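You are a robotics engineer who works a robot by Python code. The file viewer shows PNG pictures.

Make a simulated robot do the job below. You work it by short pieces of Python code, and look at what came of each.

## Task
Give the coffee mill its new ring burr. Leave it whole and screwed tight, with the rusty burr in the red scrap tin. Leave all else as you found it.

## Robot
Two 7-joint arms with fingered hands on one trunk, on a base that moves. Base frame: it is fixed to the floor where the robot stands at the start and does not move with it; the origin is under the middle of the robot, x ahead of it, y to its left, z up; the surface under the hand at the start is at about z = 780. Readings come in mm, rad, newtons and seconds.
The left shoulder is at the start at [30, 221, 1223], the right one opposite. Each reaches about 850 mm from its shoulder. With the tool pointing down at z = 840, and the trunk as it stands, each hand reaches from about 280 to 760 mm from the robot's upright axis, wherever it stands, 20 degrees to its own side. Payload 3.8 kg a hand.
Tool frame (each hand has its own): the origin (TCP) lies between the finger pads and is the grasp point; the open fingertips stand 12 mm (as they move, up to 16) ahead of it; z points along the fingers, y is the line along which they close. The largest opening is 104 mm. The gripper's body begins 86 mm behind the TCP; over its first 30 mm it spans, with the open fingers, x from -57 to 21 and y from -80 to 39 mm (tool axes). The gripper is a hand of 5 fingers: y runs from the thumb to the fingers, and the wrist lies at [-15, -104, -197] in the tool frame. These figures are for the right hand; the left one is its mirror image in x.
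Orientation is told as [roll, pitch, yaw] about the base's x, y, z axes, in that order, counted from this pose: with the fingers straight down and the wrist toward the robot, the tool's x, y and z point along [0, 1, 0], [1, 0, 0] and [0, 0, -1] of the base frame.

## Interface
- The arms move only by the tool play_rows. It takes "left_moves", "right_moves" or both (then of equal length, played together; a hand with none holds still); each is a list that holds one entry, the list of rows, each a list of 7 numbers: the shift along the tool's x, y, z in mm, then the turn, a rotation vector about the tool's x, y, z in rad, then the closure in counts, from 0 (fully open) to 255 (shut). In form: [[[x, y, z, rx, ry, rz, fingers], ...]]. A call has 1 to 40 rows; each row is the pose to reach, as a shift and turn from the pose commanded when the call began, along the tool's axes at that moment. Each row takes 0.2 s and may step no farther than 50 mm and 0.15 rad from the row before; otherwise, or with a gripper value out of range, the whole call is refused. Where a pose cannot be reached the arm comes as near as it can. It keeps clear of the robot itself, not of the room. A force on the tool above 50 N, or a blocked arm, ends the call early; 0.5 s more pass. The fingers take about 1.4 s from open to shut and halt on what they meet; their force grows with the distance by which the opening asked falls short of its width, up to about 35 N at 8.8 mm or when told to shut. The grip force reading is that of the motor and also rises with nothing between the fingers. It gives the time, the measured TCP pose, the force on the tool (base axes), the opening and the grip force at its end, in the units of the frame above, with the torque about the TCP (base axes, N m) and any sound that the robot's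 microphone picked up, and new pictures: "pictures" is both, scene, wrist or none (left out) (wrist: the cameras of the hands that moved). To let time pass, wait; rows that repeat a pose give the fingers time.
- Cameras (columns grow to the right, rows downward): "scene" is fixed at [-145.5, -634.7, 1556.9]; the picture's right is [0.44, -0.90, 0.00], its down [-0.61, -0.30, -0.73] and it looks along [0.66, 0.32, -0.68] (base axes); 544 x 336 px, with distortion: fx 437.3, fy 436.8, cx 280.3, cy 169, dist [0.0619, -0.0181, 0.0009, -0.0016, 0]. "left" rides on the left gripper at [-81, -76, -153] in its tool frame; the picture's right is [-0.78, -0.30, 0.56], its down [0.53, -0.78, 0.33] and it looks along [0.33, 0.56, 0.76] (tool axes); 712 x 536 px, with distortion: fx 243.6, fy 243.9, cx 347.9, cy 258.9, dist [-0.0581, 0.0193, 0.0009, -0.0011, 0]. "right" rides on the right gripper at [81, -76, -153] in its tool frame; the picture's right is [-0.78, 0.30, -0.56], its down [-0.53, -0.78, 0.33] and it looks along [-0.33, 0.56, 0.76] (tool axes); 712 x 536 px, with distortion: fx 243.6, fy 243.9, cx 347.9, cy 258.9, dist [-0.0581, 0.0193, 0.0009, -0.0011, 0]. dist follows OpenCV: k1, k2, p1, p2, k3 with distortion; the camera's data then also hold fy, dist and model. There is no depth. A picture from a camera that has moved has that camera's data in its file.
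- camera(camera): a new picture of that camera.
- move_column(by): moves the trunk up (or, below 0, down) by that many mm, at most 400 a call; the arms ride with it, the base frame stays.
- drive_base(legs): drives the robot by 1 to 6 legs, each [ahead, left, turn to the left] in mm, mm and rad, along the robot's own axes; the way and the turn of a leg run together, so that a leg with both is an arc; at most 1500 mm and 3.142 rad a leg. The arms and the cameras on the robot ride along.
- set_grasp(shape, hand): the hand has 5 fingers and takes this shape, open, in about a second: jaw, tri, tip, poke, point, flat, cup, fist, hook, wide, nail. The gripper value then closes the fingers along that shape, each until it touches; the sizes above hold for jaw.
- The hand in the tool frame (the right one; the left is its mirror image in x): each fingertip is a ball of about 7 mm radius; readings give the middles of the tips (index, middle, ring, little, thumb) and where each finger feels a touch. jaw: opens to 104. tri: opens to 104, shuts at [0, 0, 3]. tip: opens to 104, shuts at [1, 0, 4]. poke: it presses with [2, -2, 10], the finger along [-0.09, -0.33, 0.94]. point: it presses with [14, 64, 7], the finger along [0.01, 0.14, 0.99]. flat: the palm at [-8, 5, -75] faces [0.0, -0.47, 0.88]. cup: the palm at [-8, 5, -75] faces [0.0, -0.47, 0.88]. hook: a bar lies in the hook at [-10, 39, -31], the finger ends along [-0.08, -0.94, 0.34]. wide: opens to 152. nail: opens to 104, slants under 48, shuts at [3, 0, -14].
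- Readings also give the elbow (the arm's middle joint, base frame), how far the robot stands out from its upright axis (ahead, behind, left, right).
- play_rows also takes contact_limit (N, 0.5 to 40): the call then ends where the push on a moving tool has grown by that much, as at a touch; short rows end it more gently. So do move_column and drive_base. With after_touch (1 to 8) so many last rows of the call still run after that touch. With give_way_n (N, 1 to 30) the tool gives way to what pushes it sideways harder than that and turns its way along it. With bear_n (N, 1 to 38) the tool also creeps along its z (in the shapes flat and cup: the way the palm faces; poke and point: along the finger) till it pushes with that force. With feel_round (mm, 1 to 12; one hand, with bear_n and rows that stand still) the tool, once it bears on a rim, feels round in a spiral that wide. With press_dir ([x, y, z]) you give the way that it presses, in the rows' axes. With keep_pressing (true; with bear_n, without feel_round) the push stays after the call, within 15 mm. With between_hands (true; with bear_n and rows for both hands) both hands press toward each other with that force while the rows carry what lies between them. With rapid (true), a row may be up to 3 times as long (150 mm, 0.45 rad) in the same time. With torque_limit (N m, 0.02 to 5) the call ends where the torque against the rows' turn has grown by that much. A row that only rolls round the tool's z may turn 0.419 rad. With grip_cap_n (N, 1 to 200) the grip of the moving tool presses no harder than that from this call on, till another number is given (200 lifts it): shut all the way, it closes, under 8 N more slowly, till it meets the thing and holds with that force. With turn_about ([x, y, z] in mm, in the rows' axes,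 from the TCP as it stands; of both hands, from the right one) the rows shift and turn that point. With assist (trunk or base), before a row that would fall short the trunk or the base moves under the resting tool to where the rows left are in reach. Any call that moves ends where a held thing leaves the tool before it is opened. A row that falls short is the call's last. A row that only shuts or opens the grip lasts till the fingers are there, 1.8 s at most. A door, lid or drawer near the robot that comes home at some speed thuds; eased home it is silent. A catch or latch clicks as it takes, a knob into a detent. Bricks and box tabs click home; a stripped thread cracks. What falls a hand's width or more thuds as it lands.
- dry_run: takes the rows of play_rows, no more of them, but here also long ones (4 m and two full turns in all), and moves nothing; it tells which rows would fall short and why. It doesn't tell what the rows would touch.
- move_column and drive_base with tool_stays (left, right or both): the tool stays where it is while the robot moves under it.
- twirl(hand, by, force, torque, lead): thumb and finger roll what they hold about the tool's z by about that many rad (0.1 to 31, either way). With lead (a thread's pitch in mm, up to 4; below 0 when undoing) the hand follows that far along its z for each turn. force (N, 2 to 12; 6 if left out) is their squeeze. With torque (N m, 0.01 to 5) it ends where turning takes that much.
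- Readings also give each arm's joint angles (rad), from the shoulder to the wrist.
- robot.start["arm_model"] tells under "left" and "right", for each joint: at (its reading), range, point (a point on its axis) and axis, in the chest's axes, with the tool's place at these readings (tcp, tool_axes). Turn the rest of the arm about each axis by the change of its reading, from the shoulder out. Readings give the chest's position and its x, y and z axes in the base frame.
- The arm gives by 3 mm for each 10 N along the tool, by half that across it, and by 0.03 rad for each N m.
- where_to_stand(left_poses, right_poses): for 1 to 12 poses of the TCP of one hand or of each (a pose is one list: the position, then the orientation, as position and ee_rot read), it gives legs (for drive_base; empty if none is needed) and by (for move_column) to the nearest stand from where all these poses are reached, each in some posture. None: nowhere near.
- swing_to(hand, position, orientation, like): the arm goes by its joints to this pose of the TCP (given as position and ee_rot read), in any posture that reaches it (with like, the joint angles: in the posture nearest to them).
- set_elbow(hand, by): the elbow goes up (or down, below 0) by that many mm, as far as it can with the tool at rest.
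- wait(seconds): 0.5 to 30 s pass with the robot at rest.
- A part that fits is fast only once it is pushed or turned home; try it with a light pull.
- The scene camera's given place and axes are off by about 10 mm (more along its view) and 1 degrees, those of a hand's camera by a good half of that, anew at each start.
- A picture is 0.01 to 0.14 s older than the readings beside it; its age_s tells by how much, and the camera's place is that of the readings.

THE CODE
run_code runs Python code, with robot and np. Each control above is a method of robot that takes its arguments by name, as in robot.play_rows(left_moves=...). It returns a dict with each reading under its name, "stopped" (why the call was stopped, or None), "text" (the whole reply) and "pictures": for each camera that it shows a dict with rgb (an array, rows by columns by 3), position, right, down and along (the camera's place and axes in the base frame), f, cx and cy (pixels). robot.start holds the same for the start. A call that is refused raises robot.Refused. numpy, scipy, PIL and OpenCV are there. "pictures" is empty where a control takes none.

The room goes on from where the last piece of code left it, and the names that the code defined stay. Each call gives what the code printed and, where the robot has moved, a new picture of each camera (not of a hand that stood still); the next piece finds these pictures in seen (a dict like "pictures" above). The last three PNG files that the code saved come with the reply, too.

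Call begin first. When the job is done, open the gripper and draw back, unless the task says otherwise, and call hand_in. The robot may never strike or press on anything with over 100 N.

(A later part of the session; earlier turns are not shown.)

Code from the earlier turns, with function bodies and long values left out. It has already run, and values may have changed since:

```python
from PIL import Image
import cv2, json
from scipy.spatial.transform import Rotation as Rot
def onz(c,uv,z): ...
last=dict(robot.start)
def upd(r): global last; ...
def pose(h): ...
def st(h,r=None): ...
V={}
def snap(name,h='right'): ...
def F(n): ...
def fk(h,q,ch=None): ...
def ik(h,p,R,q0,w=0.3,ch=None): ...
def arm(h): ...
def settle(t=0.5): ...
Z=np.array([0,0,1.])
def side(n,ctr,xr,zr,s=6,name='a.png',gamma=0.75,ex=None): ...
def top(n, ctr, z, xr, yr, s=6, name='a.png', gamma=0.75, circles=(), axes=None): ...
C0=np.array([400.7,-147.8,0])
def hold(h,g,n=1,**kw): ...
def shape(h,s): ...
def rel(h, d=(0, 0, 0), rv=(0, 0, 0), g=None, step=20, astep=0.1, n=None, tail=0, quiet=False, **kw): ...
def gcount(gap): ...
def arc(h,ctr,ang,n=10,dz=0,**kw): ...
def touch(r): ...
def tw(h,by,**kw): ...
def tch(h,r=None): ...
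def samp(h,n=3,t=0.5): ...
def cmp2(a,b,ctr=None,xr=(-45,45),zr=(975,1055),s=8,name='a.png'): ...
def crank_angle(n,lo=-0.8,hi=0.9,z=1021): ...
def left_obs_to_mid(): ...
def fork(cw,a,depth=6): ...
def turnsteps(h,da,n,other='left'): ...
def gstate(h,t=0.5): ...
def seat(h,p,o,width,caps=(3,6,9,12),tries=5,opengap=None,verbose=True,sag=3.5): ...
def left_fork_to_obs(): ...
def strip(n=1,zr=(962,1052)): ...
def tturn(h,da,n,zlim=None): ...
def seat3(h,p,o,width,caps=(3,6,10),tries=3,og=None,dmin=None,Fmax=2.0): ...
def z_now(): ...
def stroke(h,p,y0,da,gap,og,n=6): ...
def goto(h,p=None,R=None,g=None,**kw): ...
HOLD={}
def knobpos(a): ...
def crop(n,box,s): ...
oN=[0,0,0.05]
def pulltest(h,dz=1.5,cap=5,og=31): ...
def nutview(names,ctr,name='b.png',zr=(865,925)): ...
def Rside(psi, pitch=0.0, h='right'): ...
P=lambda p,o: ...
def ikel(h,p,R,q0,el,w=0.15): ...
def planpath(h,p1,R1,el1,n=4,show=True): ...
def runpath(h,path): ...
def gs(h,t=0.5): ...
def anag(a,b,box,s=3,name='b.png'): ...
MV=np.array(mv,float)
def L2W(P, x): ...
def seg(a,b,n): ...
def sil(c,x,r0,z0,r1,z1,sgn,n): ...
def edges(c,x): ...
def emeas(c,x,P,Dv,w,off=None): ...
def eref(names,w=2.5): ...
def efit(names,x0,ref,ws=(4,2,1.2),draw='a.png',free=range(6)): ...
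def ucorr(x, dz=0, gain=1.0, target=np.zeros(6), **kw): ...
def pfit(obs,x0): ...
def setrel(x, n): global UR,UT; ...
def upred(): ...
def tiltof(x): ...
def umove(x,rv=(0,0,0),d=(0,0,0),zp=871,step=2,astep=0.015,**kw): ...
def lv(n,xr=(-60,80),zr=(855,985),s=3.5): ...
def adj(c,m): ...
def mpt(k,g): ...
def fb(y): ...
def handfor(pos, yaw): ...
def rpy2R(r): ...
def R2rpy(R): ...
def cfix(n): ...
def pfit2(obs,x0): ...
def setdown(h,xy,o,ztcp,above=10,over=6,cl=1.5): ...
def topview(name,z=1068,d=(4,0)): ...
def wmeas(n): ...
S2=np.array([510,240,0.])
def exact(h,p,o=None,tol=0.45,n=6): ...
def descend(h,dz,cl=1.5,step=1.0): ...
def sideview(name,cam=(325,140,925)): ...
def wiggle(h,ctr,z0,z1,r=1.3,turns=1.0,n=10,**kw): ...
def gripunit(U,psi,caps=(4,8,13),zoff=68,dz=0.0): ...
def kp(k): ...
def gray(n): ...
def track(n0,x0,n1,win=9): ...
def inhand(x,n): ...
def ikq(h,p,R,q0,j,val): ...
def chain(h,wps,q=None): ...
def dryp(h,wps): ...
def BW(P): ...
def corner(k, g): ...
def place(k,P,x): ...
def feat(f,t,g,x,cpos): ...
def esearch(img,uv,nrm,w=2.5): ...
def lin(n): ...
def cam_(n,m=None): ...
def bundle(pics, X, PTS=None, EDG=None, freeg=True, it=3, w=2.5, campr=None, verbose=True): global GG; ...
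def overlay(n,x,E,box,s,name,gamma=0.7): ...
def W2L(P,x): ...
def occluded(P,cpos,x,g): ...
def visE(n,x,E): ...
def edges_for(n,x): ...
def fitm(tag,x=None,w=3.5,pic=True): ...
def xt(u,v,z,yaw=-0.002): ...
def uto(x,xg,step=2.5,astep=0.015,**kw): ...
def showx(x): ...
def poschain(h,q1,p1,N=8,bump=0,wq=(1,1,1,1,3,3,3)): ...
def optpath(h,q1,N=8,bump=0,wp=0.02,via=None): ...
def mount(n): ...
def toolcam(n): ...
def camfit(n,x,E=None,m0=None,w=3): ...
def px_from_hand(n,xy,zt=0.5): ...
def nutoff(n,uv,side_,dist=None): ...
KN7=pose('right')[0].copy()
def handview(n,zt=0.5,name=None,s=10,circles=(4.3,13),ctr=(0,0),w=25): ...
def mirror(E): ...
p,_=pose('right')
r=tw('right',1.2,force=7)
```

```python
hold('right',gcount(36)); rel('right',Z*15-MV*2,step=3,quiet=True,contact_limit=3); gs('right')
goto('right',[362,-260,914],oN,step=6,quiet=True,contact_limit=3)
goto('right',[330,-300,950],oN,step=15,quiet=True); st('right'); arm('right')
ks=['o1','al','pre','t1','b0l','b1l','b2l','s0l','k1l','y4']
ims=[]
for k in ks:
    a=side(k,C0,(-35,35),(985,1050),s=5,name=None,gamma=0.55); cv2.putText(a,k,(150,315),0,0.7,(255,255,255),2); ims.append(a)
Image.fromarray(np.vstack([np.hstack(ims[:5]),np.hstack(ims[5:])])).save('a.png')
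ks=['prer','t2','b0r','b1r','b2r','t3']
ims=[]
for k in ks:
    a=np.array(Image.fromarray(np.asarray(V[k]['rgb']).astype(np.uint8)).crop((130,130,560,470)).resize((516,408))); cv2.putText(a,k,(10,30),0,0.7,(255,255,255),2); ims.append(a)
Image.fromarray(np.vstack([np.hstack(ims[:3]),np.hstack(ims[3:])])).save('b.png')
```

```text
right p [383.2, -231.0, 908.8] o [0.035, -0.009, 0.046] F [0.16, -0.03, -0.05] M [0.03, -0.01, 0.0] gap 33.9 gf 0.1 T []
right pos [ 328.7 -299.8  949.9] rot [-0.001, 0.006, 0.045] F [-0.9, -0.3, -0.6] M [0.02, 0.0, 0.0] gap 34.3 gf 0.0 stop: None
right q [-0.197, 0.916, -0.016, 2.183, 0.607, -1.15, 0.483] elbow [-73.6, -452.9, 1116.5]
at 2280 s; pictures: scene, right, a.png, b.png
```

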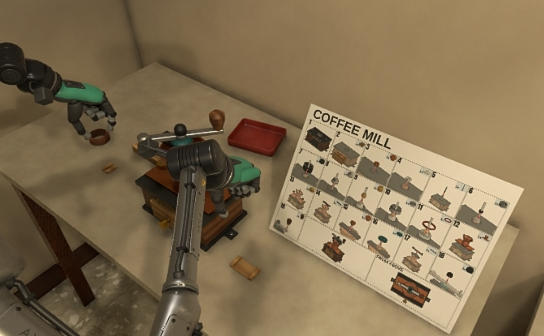

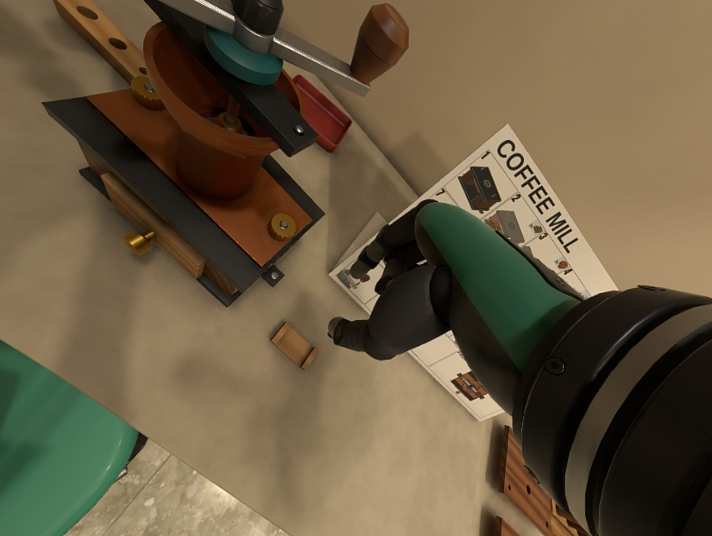

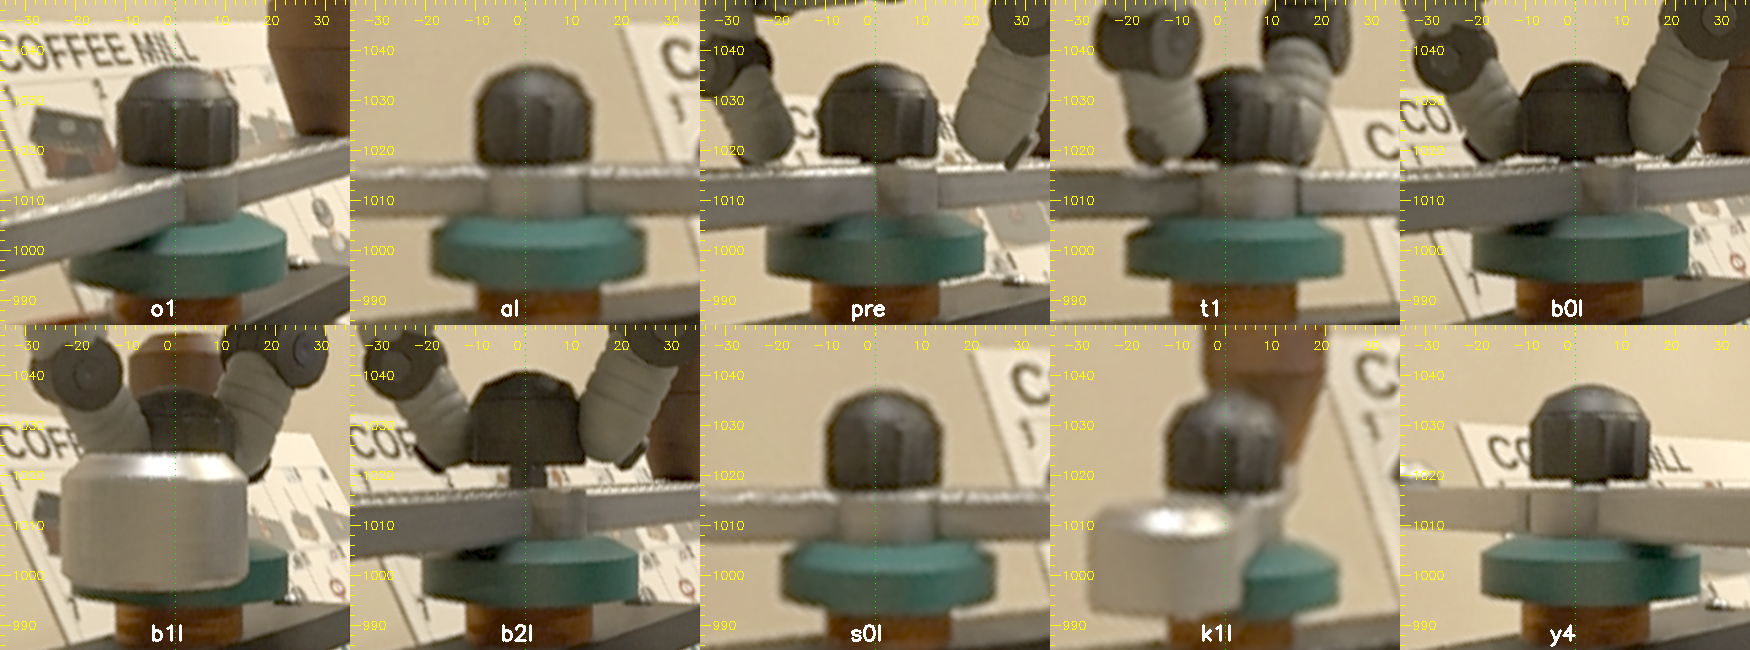

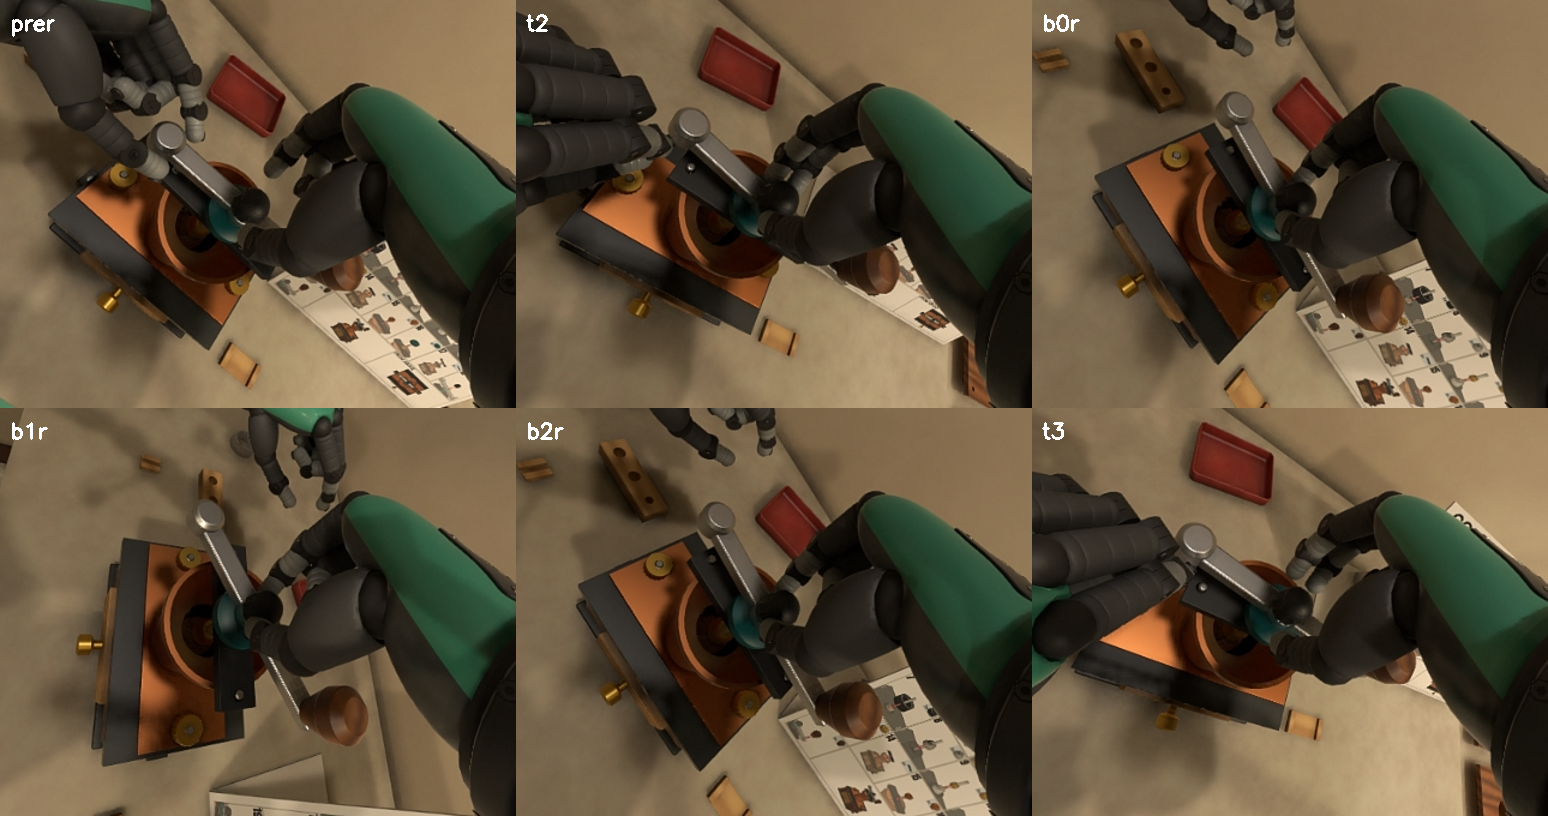

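```python
shape('right','tri'); hold('right',gcount(46))
goto('right',[340,-300,1100],[0,0,0.2],step=25,quiet=True); arm('right')
kn=KN7.copy(); kn[2]=1049.5; yaw=0.7
goto('right',kn+Z*50,[0,0,yaw],step=20,quiet=True); arm('right')
goto('right',kn+Z*22,[0,0,yaw],step=8,quiet=True); settle(); snap('z15','right')
top('z15',kn,1056,(-40,40),(-40,40),s=8,name='a.png',gamma=0.7,circles=(10,16))
ims=[]
for k in ['al','s0l']:
    a=side(k,C0,(-20,20),(1008,1042),s=16,name=None,gamma=0.45); ims.append(a)
Image.fromarray(np.hstack(ims)).save('b.png')
```

```text
right q [0.112, 1.084, 0.098, 2.238, 1.04, -1.41, 0.365] elbow [-24.1, -479.6, 1165.4]
right q [0.777, 0.733, -0.445, 1.733, 1.124, -1.443, -0.173] elbow [111.8, -406.4, 1150.6]
at 2288 s; pictures: scene, right, a.png, b.png
```

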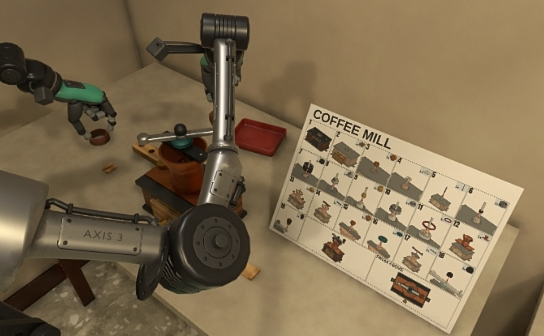

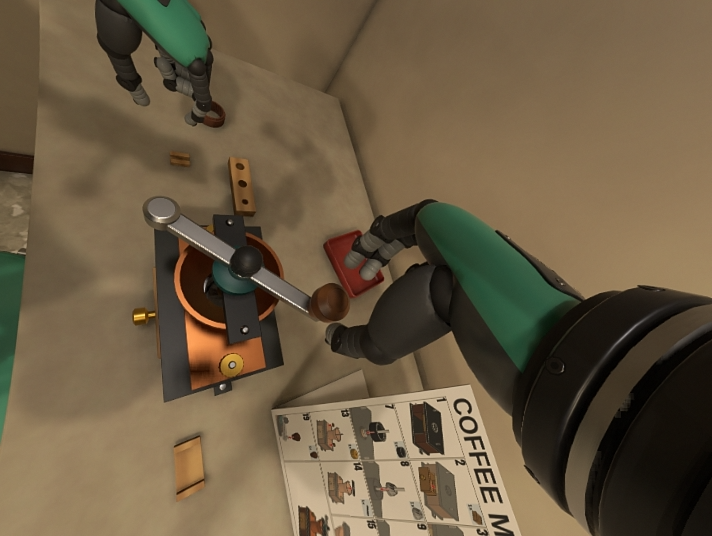

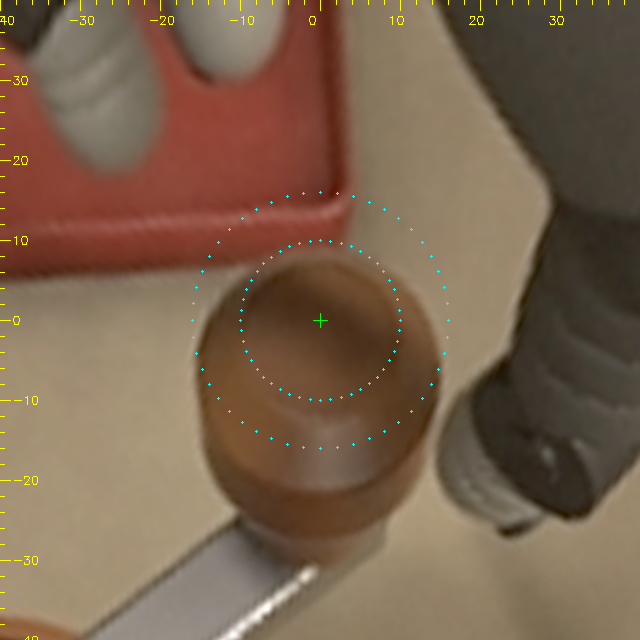

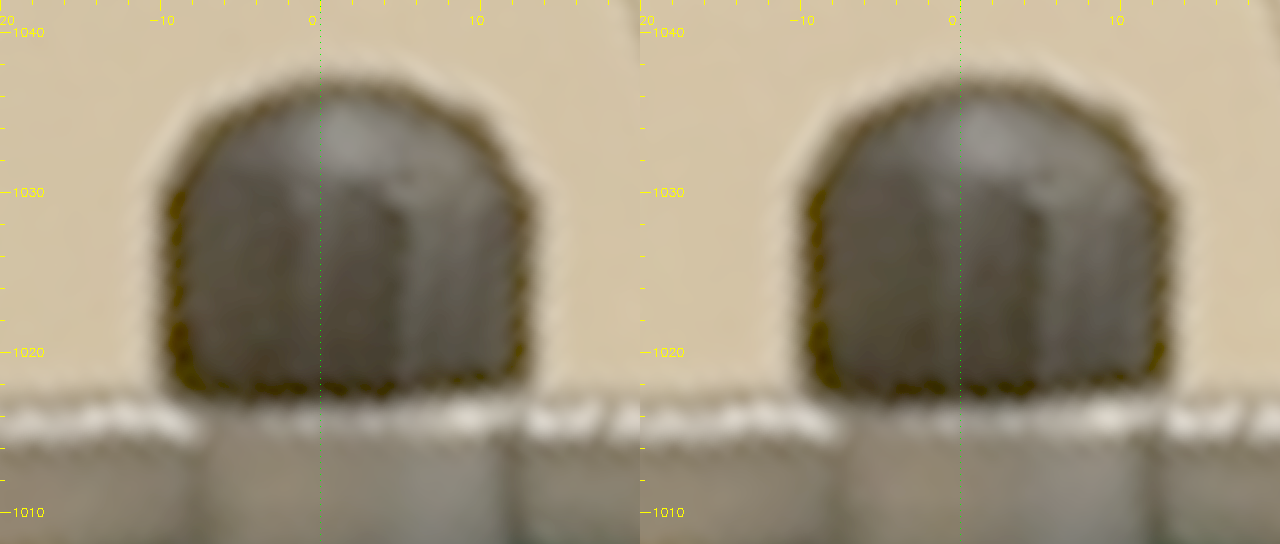

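```python
kn=np.array([449.7,-207.8,1049.5])
r=goto('right',kn,[0,0,yaw],step=4,quiet=True,contact_limit=3)
if not r['stopped']:
    ok=seat3('right',kn,[0,0,yaw],32,caps=(3,6),og=44,Fmax=3); print(ok); arm('right')
    if ok:
        p,_=pose('right'); a0=np.arctan2(p[0]-C0[0],-(p[1]-C0[1])); print(a0)
        r=arc('right',C0,-0.21-a0,12,contact_limit=8); gs('right'); arm('right')
        hold('right',gcount(46),grip_cap_n=200); rel('right',Z*55,step=12,quiet=True)
        goto('right',[362,-310,1109],[0,0,0],step=15,quiet=True); settle(); snap('z16','right'); arm('right')
        Image.fromarray(np.hstack([top(k,C0,1016,(-110,110),(-90,90),s=3,name=None,gamma=0.7,circles=(75,)) for k in ('m3','z16')])).save('a.png')
```

```text
try 0 cap 3 gap 24.9 gf 2.9 d 41.8 F [0.16 0.09 0.22] nt 3 [ 448.9 -207.4 1049. ] ok
  try 0 cap 6 gap 25.3 gf 5.8 d 41.8 F [-0.13  0.07  0.17] nt 3 [ 448.9 -207.3 1048.9] ok
True
right q [0.668, 0.742, -0.456, 1.724, 1.089, -1.335, -0.211] elbow [94.6, -409.0, 1134.6]
0.6808595687018649
right pos [ 384.2 -221.7 1049.1] rot [-0.003, -0.006, -0.196] F [0.2, -0.6, 0.3] M [0.01, -0.02, 0.08] gap 25.9 gf 6.0 stop: None
  | right joints allow a turn about the tool's z of: [0.524, -3.84]
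right p [384.2, -221.8, 1048.9] o [-0.003, -0.006, -0.194] F [-0.81, -0.23, 0.16] M [0.04, -0.03, 0.04] gap 25.9 gf 6.3 T [[7.7, 15.7, 3.7], [-5.5, 14.3, 3.4], None, None, [1.5, -15.0, 3.6]]
right q [0.459, 0.773, -0.443, 2.164, 0.468, -1.644, 0.85] elbow [51.0, -415.8, 1109.5]
right q [0.264, 1.004, -0.003, 2.194, 0.887, -1.539, 0.515] elbow [0.2, -466.7, 1151.0]
at 2304 s; pictures: scene, right, a.png
```

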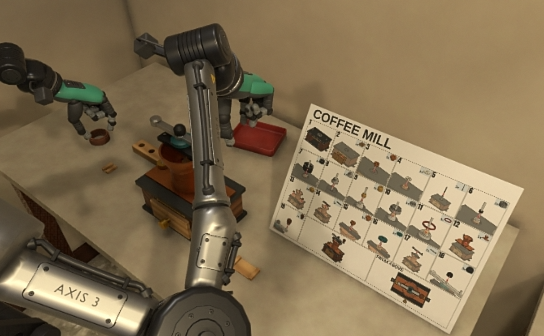

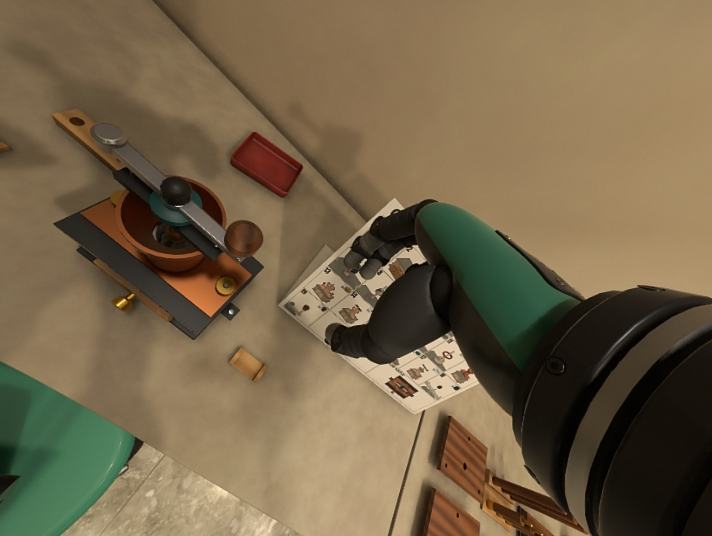

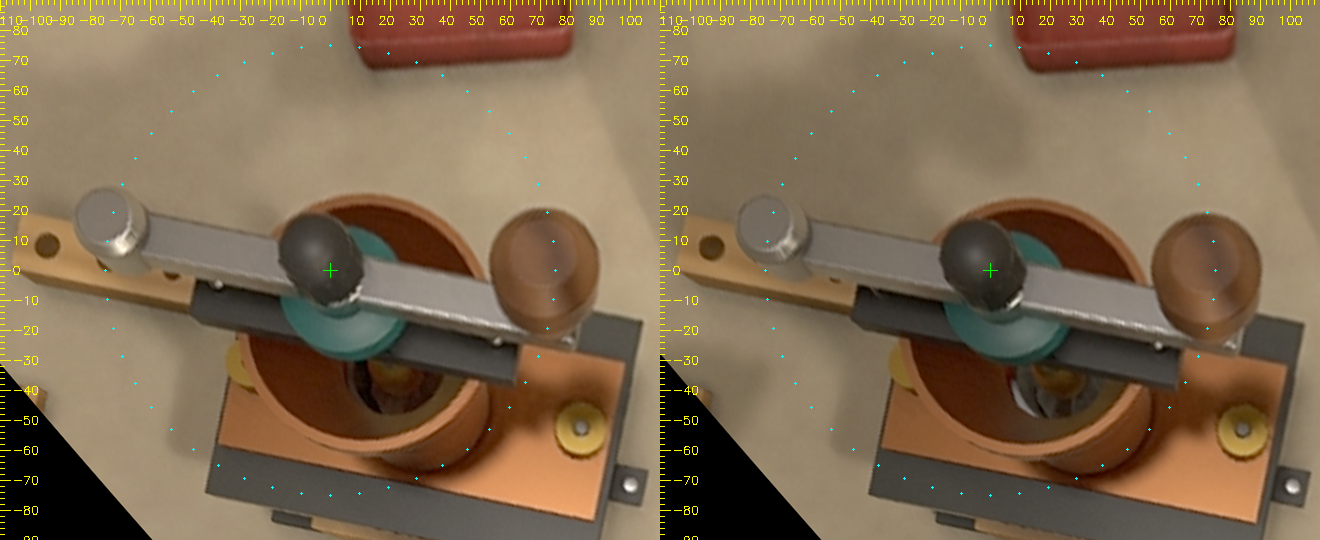

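```python
ks=['z16','y7r','m2','y5']
T0=np.array([720,-145.])
Image.fromarray(np.vstack([np.hstack([top(k,T0,z,(-100,100),(-100,100),s=2.2,name=None,gamma=0.7) for k in ks]) for z in (782,800)])).save('a.png')
for k in ks: print(k,V[k]['position'])
print(last['text'][-420:]); print(robot.start['text'][-500:])
```

```text
z16 [ 284.9 -230.  1260.3]
y7r [ 260.4  -39.1 1244.5]
m2 [ 364.1 -228.2 1261.9]
y5 [ 305.3   19.6 1123.2]
taken
orce: 0.0
right_shape: jaw
right_fingertips: [[6.2, 57.4, 2.9], [-11.4, 58.7, 3.8], [-27.2, 59.4, 0.7], [-43.2, 56.9, -18.8], [-0.8, -58.5, 2.7]]
right_joint angles: [1.208, 0.531, -1.084, 1.62, 0.686, -1.435, 0.915]
right_elbow: [274.0, -347.4, 1125.8]
trunk travel left (down, up): [-297.0, 159.0]
robot x, y, heading: [1.2, 0.9, 0.005]
stands out: [666.0, 333.0, 475.0, 424.0]
chest position: [-8.9, -0.9, 1225.8]
chest axes: [[0.9977, 0.0, -0.0683], [0.0, 1.0, -0.0001], [0.0683, 0.0001, 0.9977]]
at 2304 s; pictures: a.png
```

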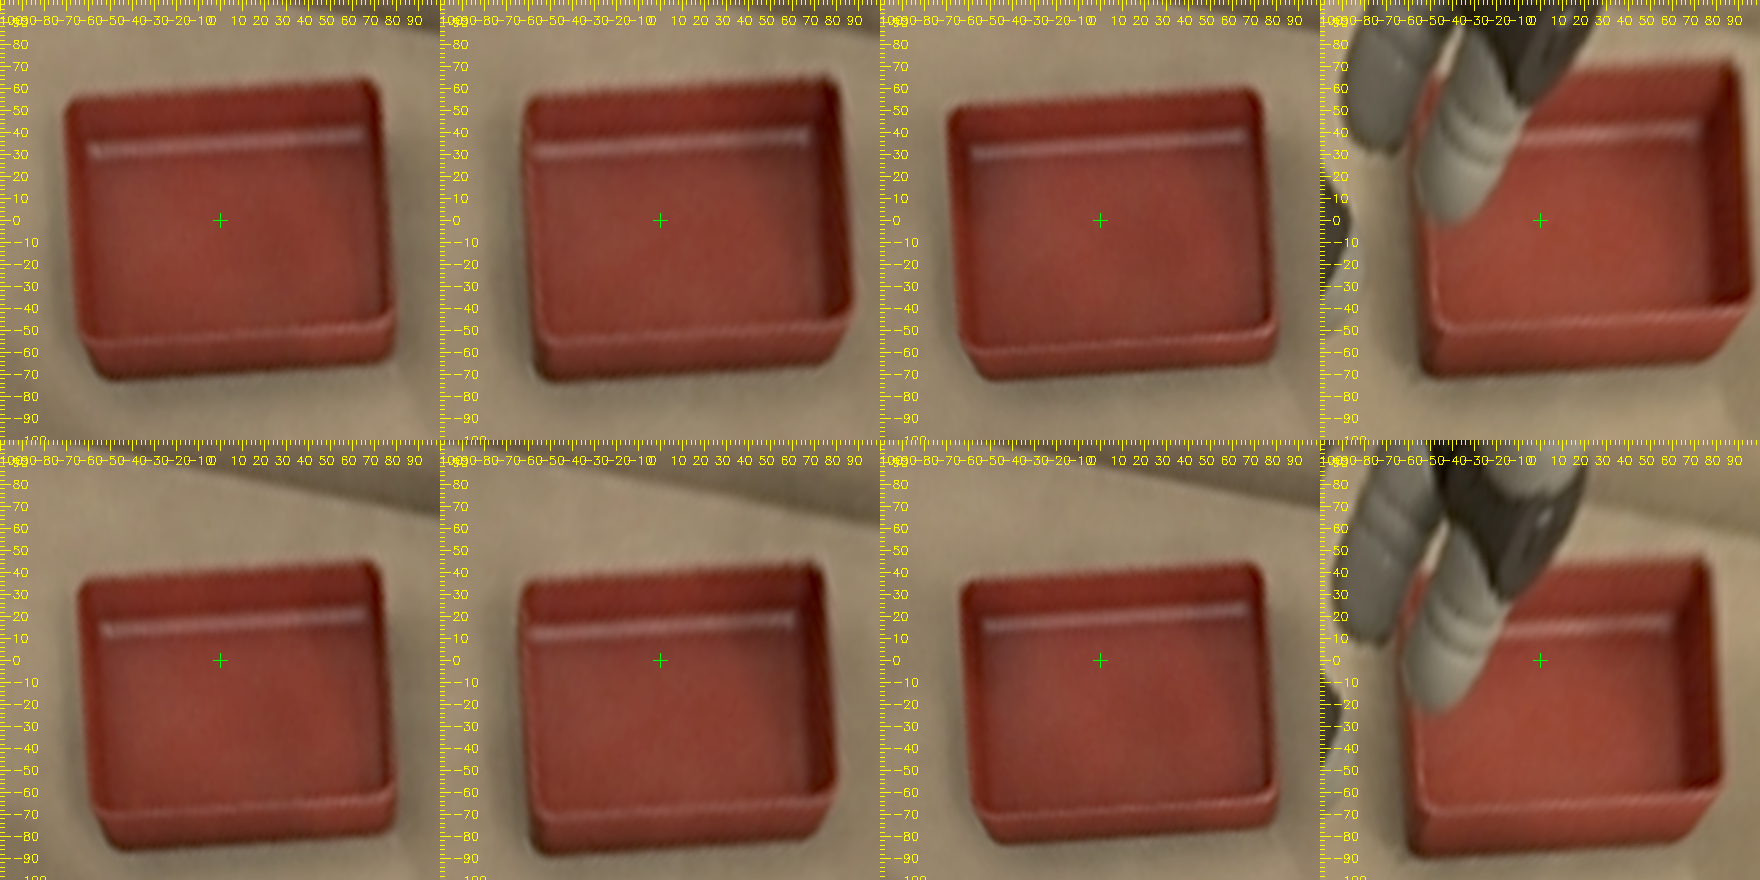

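```python
TIN=np.array([707,-153.])
c=F('z16'); print([onz(c,np.array(u,float),780).round() for u in [(150,447),(290,536),(60,392)]])
c=F('y7l'); print([onz(c,np.array(u,float),780).round() for u in [(300,533),(500,362),(700,197)]])
print([l for l in settle()['text'].split('\n') if l.startswith(('trunk','robot','stands','chest'))])
for yaw in (-0.3,-0.6,-0.9):
    r=robot.where_to_stand(left_poses=[[697,-135,802,0,0,yaw],[697,-135,860,0,0,yaw],[640,0,900,0,0,yaw]]); print(yaw,r['text'][:300])
print(S2)
Image.fromarray(np.asarray(V['y7r']['rgb']).astype(np.uint8)).resize((1424,1072),Image.BICUBIC).save('a.png')
```

```text
[array([ 170., -267.,  780.]), array([ 113., -522.,  780.]), array([ 198., -140.,  780.])]
[array([268., 233., 780.]), array([228.,   4., 780.]), array([ 198., -149.,  780.])]
['trunk travel left (down, up): [-368.0, 88.0]', 'robot x, y, heading: [-79.5, 0.1, 0.002]', 'stands out: [531.0, 361.0, 438.0, 547.0]', 'chest position: [-103.0, 0.4, 1297.1]', 'chest axes: [[0.9997, 0.0, -0.0225], [0.0, 1.0, 0.0001], [0.0225, -0.0001, 0.9997]]']
-0.3 legs: [[75.0, -75.0, 0.0], [0.0, 0.0, -0.262]]
by: -300.0
-0.6 legs: [[75.0, -75.0, 0.0], [0.0, 0.0, -0.262]]
by: -300.0
-0.9 legs: [[75.0, -75.0, 0.0], [0.0, 0.0, -0.524]]
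by: -200.0
[510. 240.   0.]
at 2304 s; pictures: scene, a.png
```

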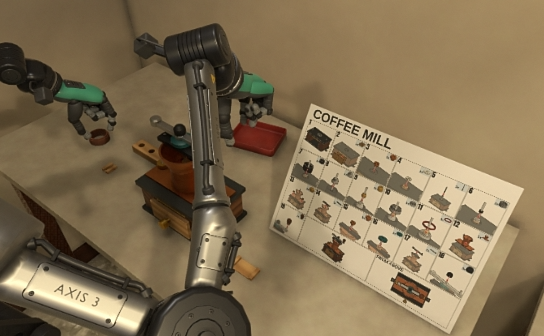

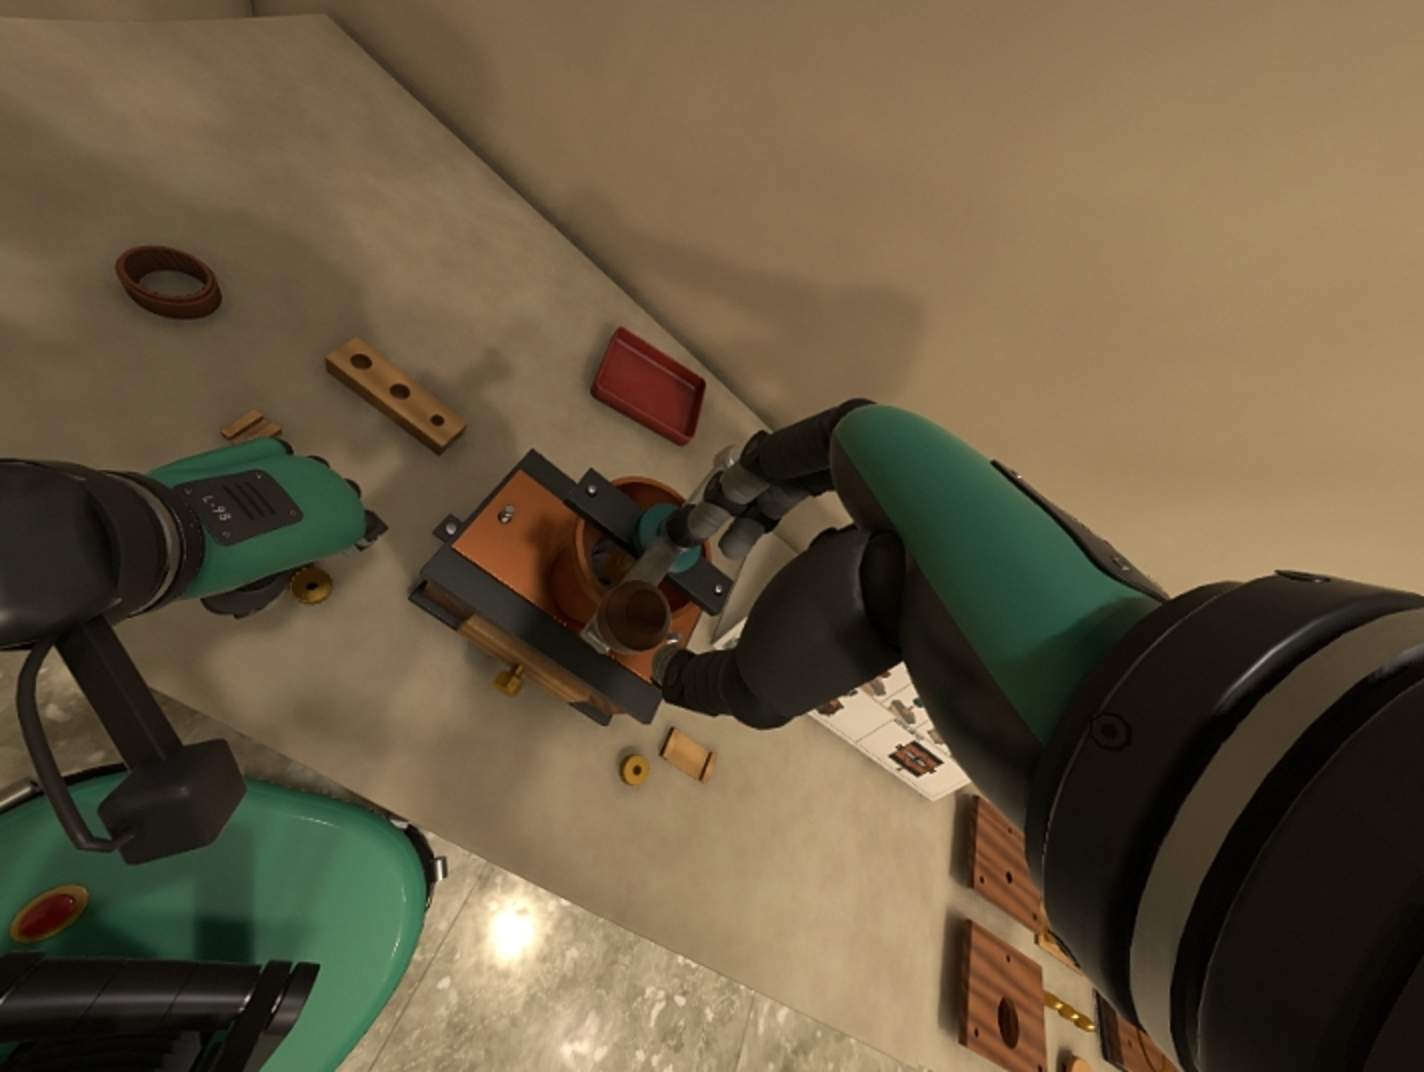

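```python
def chest_at(x,y,hd,dz):
    pit=0.068-dz*0.00065; Rz=Rot.from_rotvec([0,0,hd]).as_matrix()
    return np.array([x,y,1226+dz])+Rz@np.array([-10-dz*0.15,0,0]), Rz@Rot.from_rotvec([0,pit,0]).as_matrix()
qL=np.array([0.7,0.4,-0.8,1.2,0.4,-1.0,0.4])
MILL=np.array([[385,-222,1058],[400,-148,1037],[416,-74,1022],[413,-87,986]])
def segd(a,b,p):
    t=np.clip((p-a)@(b-a)/((b-a)@(b-a)),0,1); return np.linalg.norm(a+t*(b-a)-p)
for st_ in [(0,-30,-0.45,0),(0,-30,-0.45,-60),(0,-30,-0.45,-120),(-20,-40,-0.5,-80),(0,-60,-0.35,-100),(0,0,-0.55,-60)]:
    for yaw in (-0.6,-0.9):
        ch=chest_at(*st_); q,e=ik('left',np.array([703,-143,802.]),[0,0,yaw],qL,ch=ch); _,R_,pts,_=fk('left',q,ch)
        print(st_,yaw,q.round(2),round(e,1),'sh',pts[1].round(),'el',pts[3].round(),'wr',pts[5].round(),'clear',round(min(segd(pts[3],pts[5],m_) for m_ in MILL)))
```

```text
(0, -30, -0.45, 0) -0.6 [ 0.94  0.3  -0.69  0.79  0.63 -0.82  0.11] 0.0 sh [ 123.  156. 1224.] el [ 361.  117. 1057.] wr [625. -72. 999.] clear 124
(0, -30, -0.45, 0) -0.9 [ 0.99  0.25 -0.58  0.61  0.89 -0.83 -0.48] 0.0 sh [ 123.  156. 1224.] el [ 367.  102. 1070.] wr [650. -52. 999.] clear 133
(0, -30, -0.45, -60) -0.6 [ 0.96  0.39 -0.67  1.05  0.62 -1.01  0.19] 0.0 sh [ 131.  152. 1162.] el [374. 141. 997.] wr [625. -72. 999.] clear 139
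(0, -30, -0.45, -60) -0.9 [ 0.99  0.38 -0.61  0.93  0.86 -1.   -0.29] 0.0 sh [ 131.  152. 1162.] el [ 378.  135. 1005.] wr [650. -52. 999.] clear 152
(0, -30, -0.45, -120) -0.6 [ 1.02  0.45 -0.63  1.21  0.63 -1.17  0.23] 0.0 sh [ 139.  148. 1101.] el [388. 150. 945.] wr [625. -72. 999.] clear 152
(0, -30, -0.45, -120) -0.9 [ 1.05  0.44 -0.59  1.11  0.86 -1.14 -0.19] 0.0 sh [ 139.  148. 1101.] el [393. 149. 953.] wr [650. -52. 999.] clear 168
(-20, -40, -0.5, -80) -0.6 [ 0.97  0.48 -0.62  1.09  0.66 -1.05  0.17] 0.0 sh [ 122.  134. 1142.] el [370. 136. 983.] wr [625. -72. 999.] clear 137
(-20, -40, -0.5, -80) -0.9 [ 1.01  0.46 -0.56  0.97  0.89 -1.04 -0.3 ] 0.0 sh [ 122.  134. 1142.] el [374. 129. 991.] wr [650. -52. 999.] clear 149
(0, -60, -0.35, -100) -0.6 [ 1.04  0.35 -0.67  1.1   0.65 -1.1   0.14] 0.0 sh [ 118.  132. 1121.] el [367. 131. 966.] wr [625. -72. 999.] clear 137
(0, -60, -0.35, -100) -0.9 [ 1.08  0.33 -0.61  0.97  0.87 -1.09 -0.31] 0.0 sh [ 118.  132. 1121.] el [372. 124. 975.] wr [650. -52. 999.] clear 148
(0, 0, -0.55, -60) -0.6 [ 0.92  0.47 -0.64  1.11  0.59 -1.03  0.27] 0.0 sh [ 148.  168. 1162.] el [389. 158. 994.] wr [625. -72. 999.] clear 150
(0, 0, -0.55, -60) -0.9 [ 0.95  0.47 -0.6   1.01  0.85 -1.   -0.19] 0.0 sh [ 148.  168. 1162.] el [ 393.  155. 1001.] wr [650. -52. 999.] clear 166
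at 2304 s; pictures: none, as the robot has not moved
```

```python
goto('left',[400,300,1040],[0,0,-0.1],step=25,quiet=True); shape('left','tri'); hold('left',gcount(68),grip_cap_n=200); arm('left')
goto('right',[300,-330,1120],[0,0,0],step=25,quiet=True); arm('right')
r=upd(robot.drive_base(legs=[[65,-15,0],[0,0,-0.5]],contact_limit=10)); print(r['stopped'],[l for l in r['text'].split('\n') if l.startswith(('trunk','robot','stands','chest','sound'))])
st('left'); st('right'); snap('w10','left')
```

```text
left q [0.298, 0.988, -0.216, 2.03, 0.836, -1.3, 0.415] elbow [9.2, 462.4, 1144.0]
right q [-0.087, 0.962, 0.415, 2.388, 0.967, -1.607, 0.456] elbow [-51.7, -469.0, 1136.4]
None ['trunk travel left (down, up): [-367.0, 89.0]', 'robot x, y, heading: [-16.0, -12.0, -0.498]', 'stands out: [550.0, 371.0, 541.0, 547.0]', 'chest position: [-35.1, -3.9, 1297.0]', 'chest axes: [[0.8803, -0.4739, -0.0225], [0.4741, 0.8805, 0.0], [0.0198, -0.0107, 0.9997]]']
left pos [ 549.6   22.6 1037.6] rot [0.001, -0.001, -0.597] F [-0.1, -0.6, -0.2] M [0.02, -0.01, 0.0] gap 68.0 gf 0.1 stop: None
right pos [ 163.  -486.  1120.8] rot [-0.001, 0.002, -0.494] F [-0.5, -0.4, -0.9] M [0.03, 0.02, -0.03] gap 44.6 gf 0.0 stop: None
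at 2316 s; pictures: scene, right, left
```

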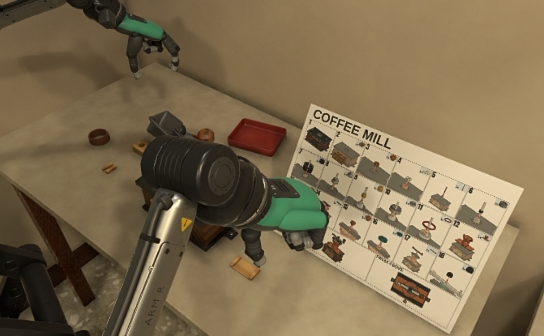

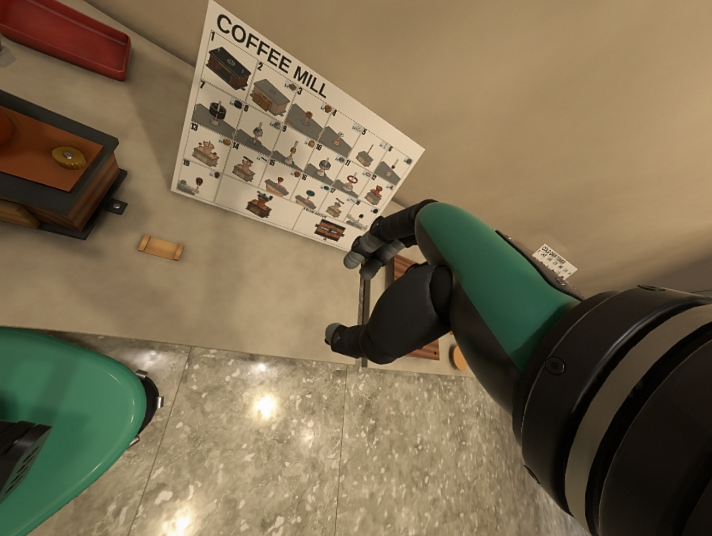

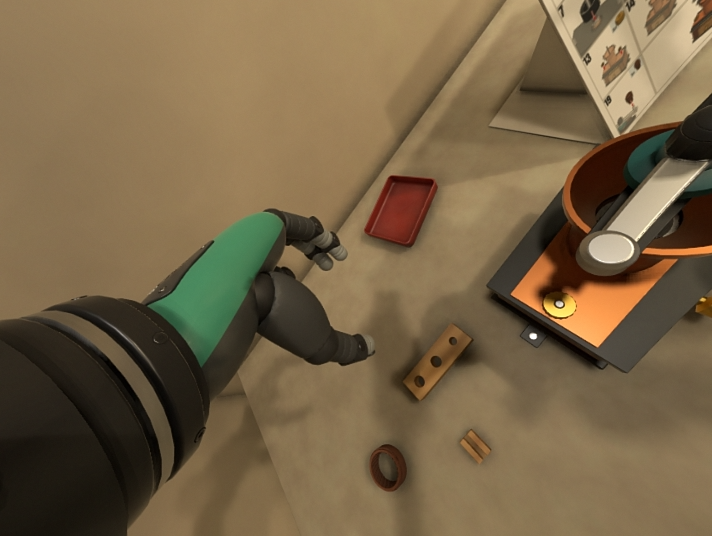

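```python
oR=[0,0,-0.3]
goto('left',[510,240,1000],oR,step=25,quiet=True); arm('left')
r=upd(robot.move_column(by=-110,contact_limit=10)); print(r['stopped'],[l for l in r['text'].split('\n') if l.startswith(('trunk','robot','stands','chest','sound'))]); st('left'); st('right')
goto('left',[510.4,239.3,835],oR,step=15,quiet=True,contact_limit=4); gs('left'); arm('left'); snap('w11','left')
Image.fromarray(np.hstack([top('w11',S2,z,(-45,45),(-45,45),s=7,name=None,gamma=0.7,circles=(21,23.5,26)) for z in (798,803)])).save('a.png')
print(dryp('left',[([560,200,870],rpy2R(oR)),([690,0,880],rpy2R([0,0,-0.6])),([705,-148,860],rpy2R([0,0,-0.6])),([705,-148,800],rpy2R([0,0,-0.6]))]))
```

```text
left q [-0.639, 0.78, 0.749, 2.169, 0.899, -1.201, 0.195] elbow [117.4, 413.4, 1131.1]
None ['trunk travel left (down, up): [-257.0, 199.0]', 'robot x, y, heading: [-16.0, -12.1, -0.498]', 'stands out: [444.0, 371.0, 538.0, 532.0]', 'chest position: [-14.3, -16.2, 1185.7]', 'chest axes: [[0.8758, -0.4712, -0.1044], [0.4738, 0.8806, 0.0], [0.0919, -0.0495, 0.9945]]']
left pos [509.4 240.3 891.3] rot [0.003, 0.003, -0.3] F [-0.4, 0.4, 0.1] M [-0.03, -0.01, 0.03] gap 68.1 gf 0.0 stop: None
right pos [ 161.8 -485.9 1012.1] rot [-0.001, 0.002, -0.494] F [-1.1, 0.0, 0.6] M [0.01, -0.01, 0.02] gap 44.6 gf 0.1 stop: None
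left p [509.9, 239.2, 835.2] o [-0.005, -0.001, -0.301] F [0.01, 0.16, 0.02] M [-0.02, -0.01, -0.01] gap 68.1 gf 0.1 T []
left q [-0.489, 0.531, 0.695, 2.145, 0.785, -1.182, 0.0] elbow [101.2, 359.6, 969.3]
every row is in reach
True
at 2330 s; pictures: scene, right, left, a.png
```

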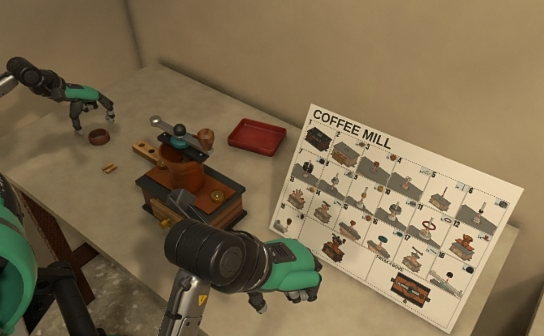

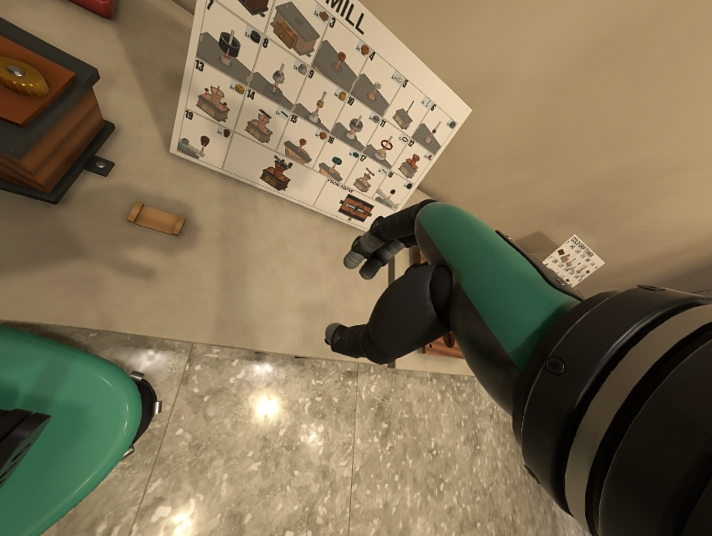

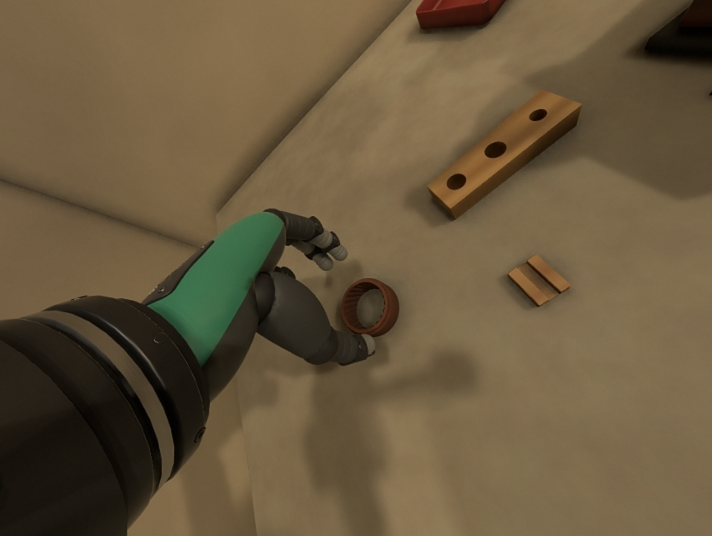

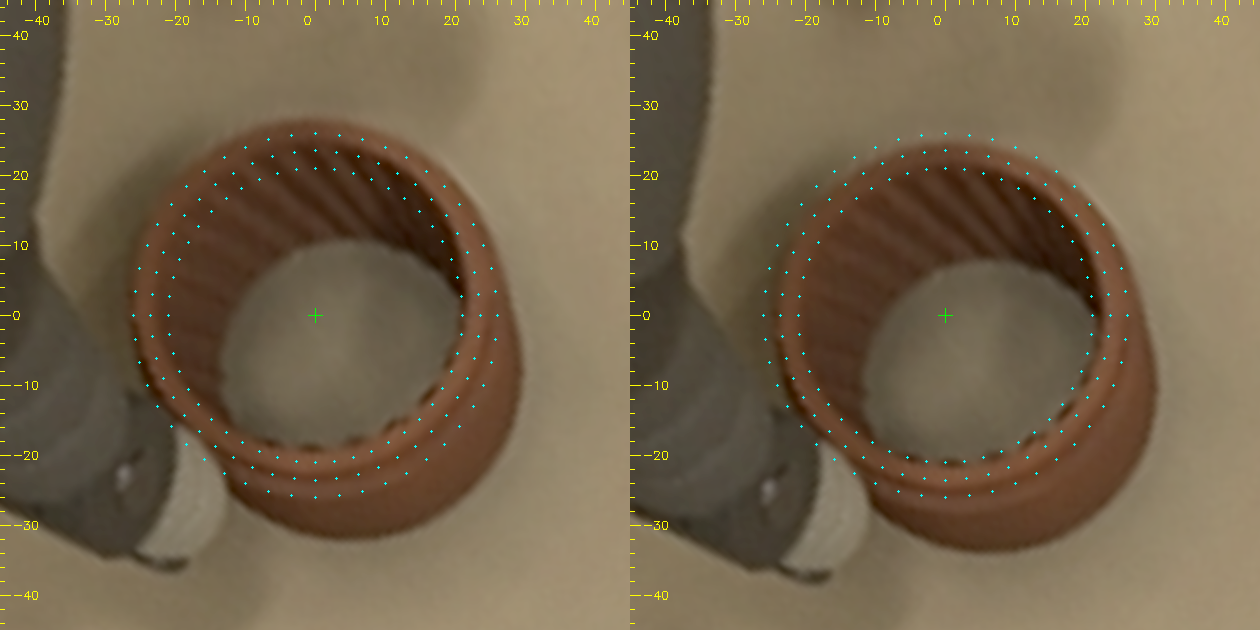

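```python
pr=np.array([510.0,239.0,797.5])
r=goto('left',pr,oR,step=4,quiet=True,contact_limit=3); gs('left')
if not r['stopped']:
    hold('left',gcount(58)); 
    for c in (3,7): hold('left',255,grip_cap_n=c); gs('left')
    HOLD['left']=True; ZR=pose('left')[0][2]
    rel('left',Z*20,step=4,quiet=True); gs('left')
    rel('left',Z*55,step=10,quiet=True); FR=gs('left'); snap('w12','left')
```

```text
left p [510.5, 238.7, 796.8] o [-0.001, -0.007, -0.299] F [-0.24, -0.04, -0.44] M [0.0, 0.0, 0.03] gap 68.1 gf 0.1 T []
left p [510.6, 238.7, 796.8] o [0.002, -0.008, -0.298] F [-0.1, -0.09, 0.21] M [0.01, -0.03, 0.03] gap 48.3 gf 3.2 T [[-5.8, 24.6, 4.4], [6.7, 25.3, 4.1], None, None, [0.2, -27.0, 3.5]]
left p [510.6, 238.7, 796.9] o [0.002, -0.007, -0.298] F [0.36, -0.07, 0.12] M [-0.03, -0.02, 0.02] gap 46.6 gf 7.2 T [[-6.9, 25.1, 3.9], [7.3, 26.7, 4.3], None, None, [-1.1, -26.6, 3.1]]
left p [510.0, 239.4, 817.5] o [0.003, -0.004, -0.299] F [-0.19, -0.03, -1.37] M [0.0, -0.04, 0.01] gap 46.6 gf 7.0 T [[-7.0, 25.5, 4.8], [7.3, 26.2, 4.0], None, None, [-1.6, -27.5, 3.2]]
left p [511.4, 237.3, 871.5] o [0.003, -0.004, -0.301] F [-0.01, 0.0, -1.46] M [0.02, -0.02, -0.03] gap 46.6 gf 6.8 T [[-7.3, 25.2, 4.5], [7.6, 25.6, 3.9], None, None, [-0.9, -26.7, 3.3]]
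at 2340 s; pictures: scene, left
```

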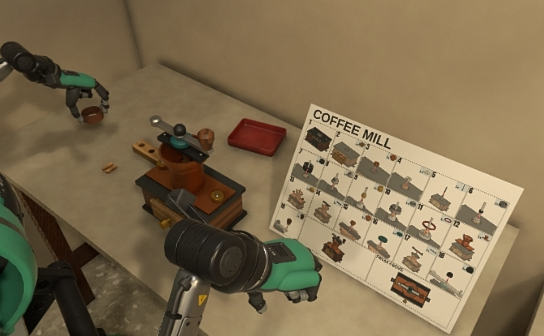

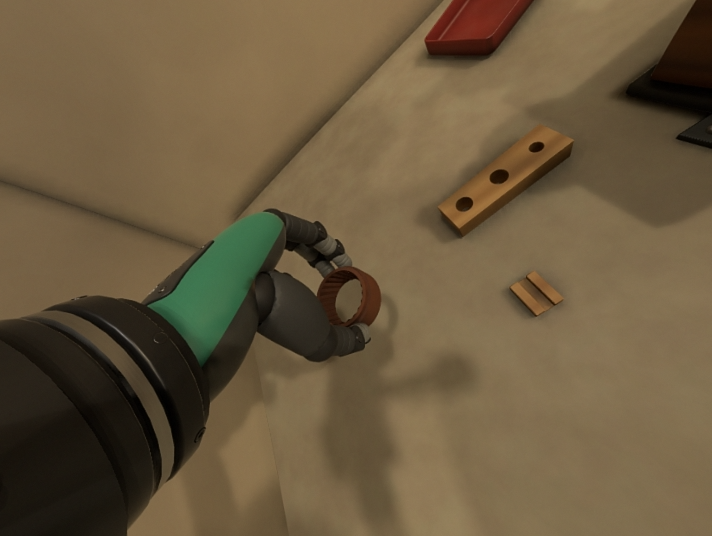

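```python
def clr():
    _,_,pts,_=fk('left',np.array(last['left_joint angles'])); d=min(segd(pts[3],pts[5],m_) for m_ in MILL); p,R=pose('left'); cam=p+R@np.array([-81,-76,-153.])
    print('p',p.round(),'q',np.round(last['left_joint angles'],2),'el',pts[3].round(),'wr',pts[5].round(),'clear',round(d),'cam',cam.round(),'camclear',round(min(np.linalg.norm(cam-m_) for m_ in MILL))); return d
for p,yaw in (([640,140,872],-0.45),([700,20,868],-0.6),([707,-70,860],-0.65)):
    r=goto('left',p,[0,0,yaw],step=14,quiet=True,contact_limit=5); d=clr()
    if r['stopped'] or d<110: break
gs('left'); snap('w13','left')
top('w13',TIN,799,(-100,100),(-100,100),s=4,name='a.png',gamma=0.7,circles=(26,));
```

```text
p [638. 142. 872.] q [ 0.14  0.84  0.18  1.75  0.82 -1.22  0.07] el [262. 336. 991.] wr [ 552.  200. 1069.] clear 309 cam [ 536.  102. 1026.] camclear 213
p [702.  20. 868.] q [ 0.66  0.65 -0.21  1.39  0.72 -1.21 -0.06] el [338. 240. 996.] wr [ 622.   89. 1066.] clear 242 cam [ 593.   -5. 1020.] camclear 190
p [705. -69. 860.] q [ 0.83  0.48 -0.33  1.21  0.62 -1.18 -0.05] el [ 357.  177. 1002.] wr [ 632.    6. 1058.] clear 182 cam [ 596.  -87. 1014.] camclear 181
left p [705.2, -69.4, 860.4] o [-0.004, 0.003, -0.653] F [-0.31, 0.13, -1.38] M [0.0, 0.01, -0.01] gap 46.0 gf 6.9 T [[-6.9, 23.9, 4.0], [7.1, 26.2, 4.1], None, None, [-1.1, -27.6, 3.0]]
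at 2358 s; pictures: scene, left, a.png
```

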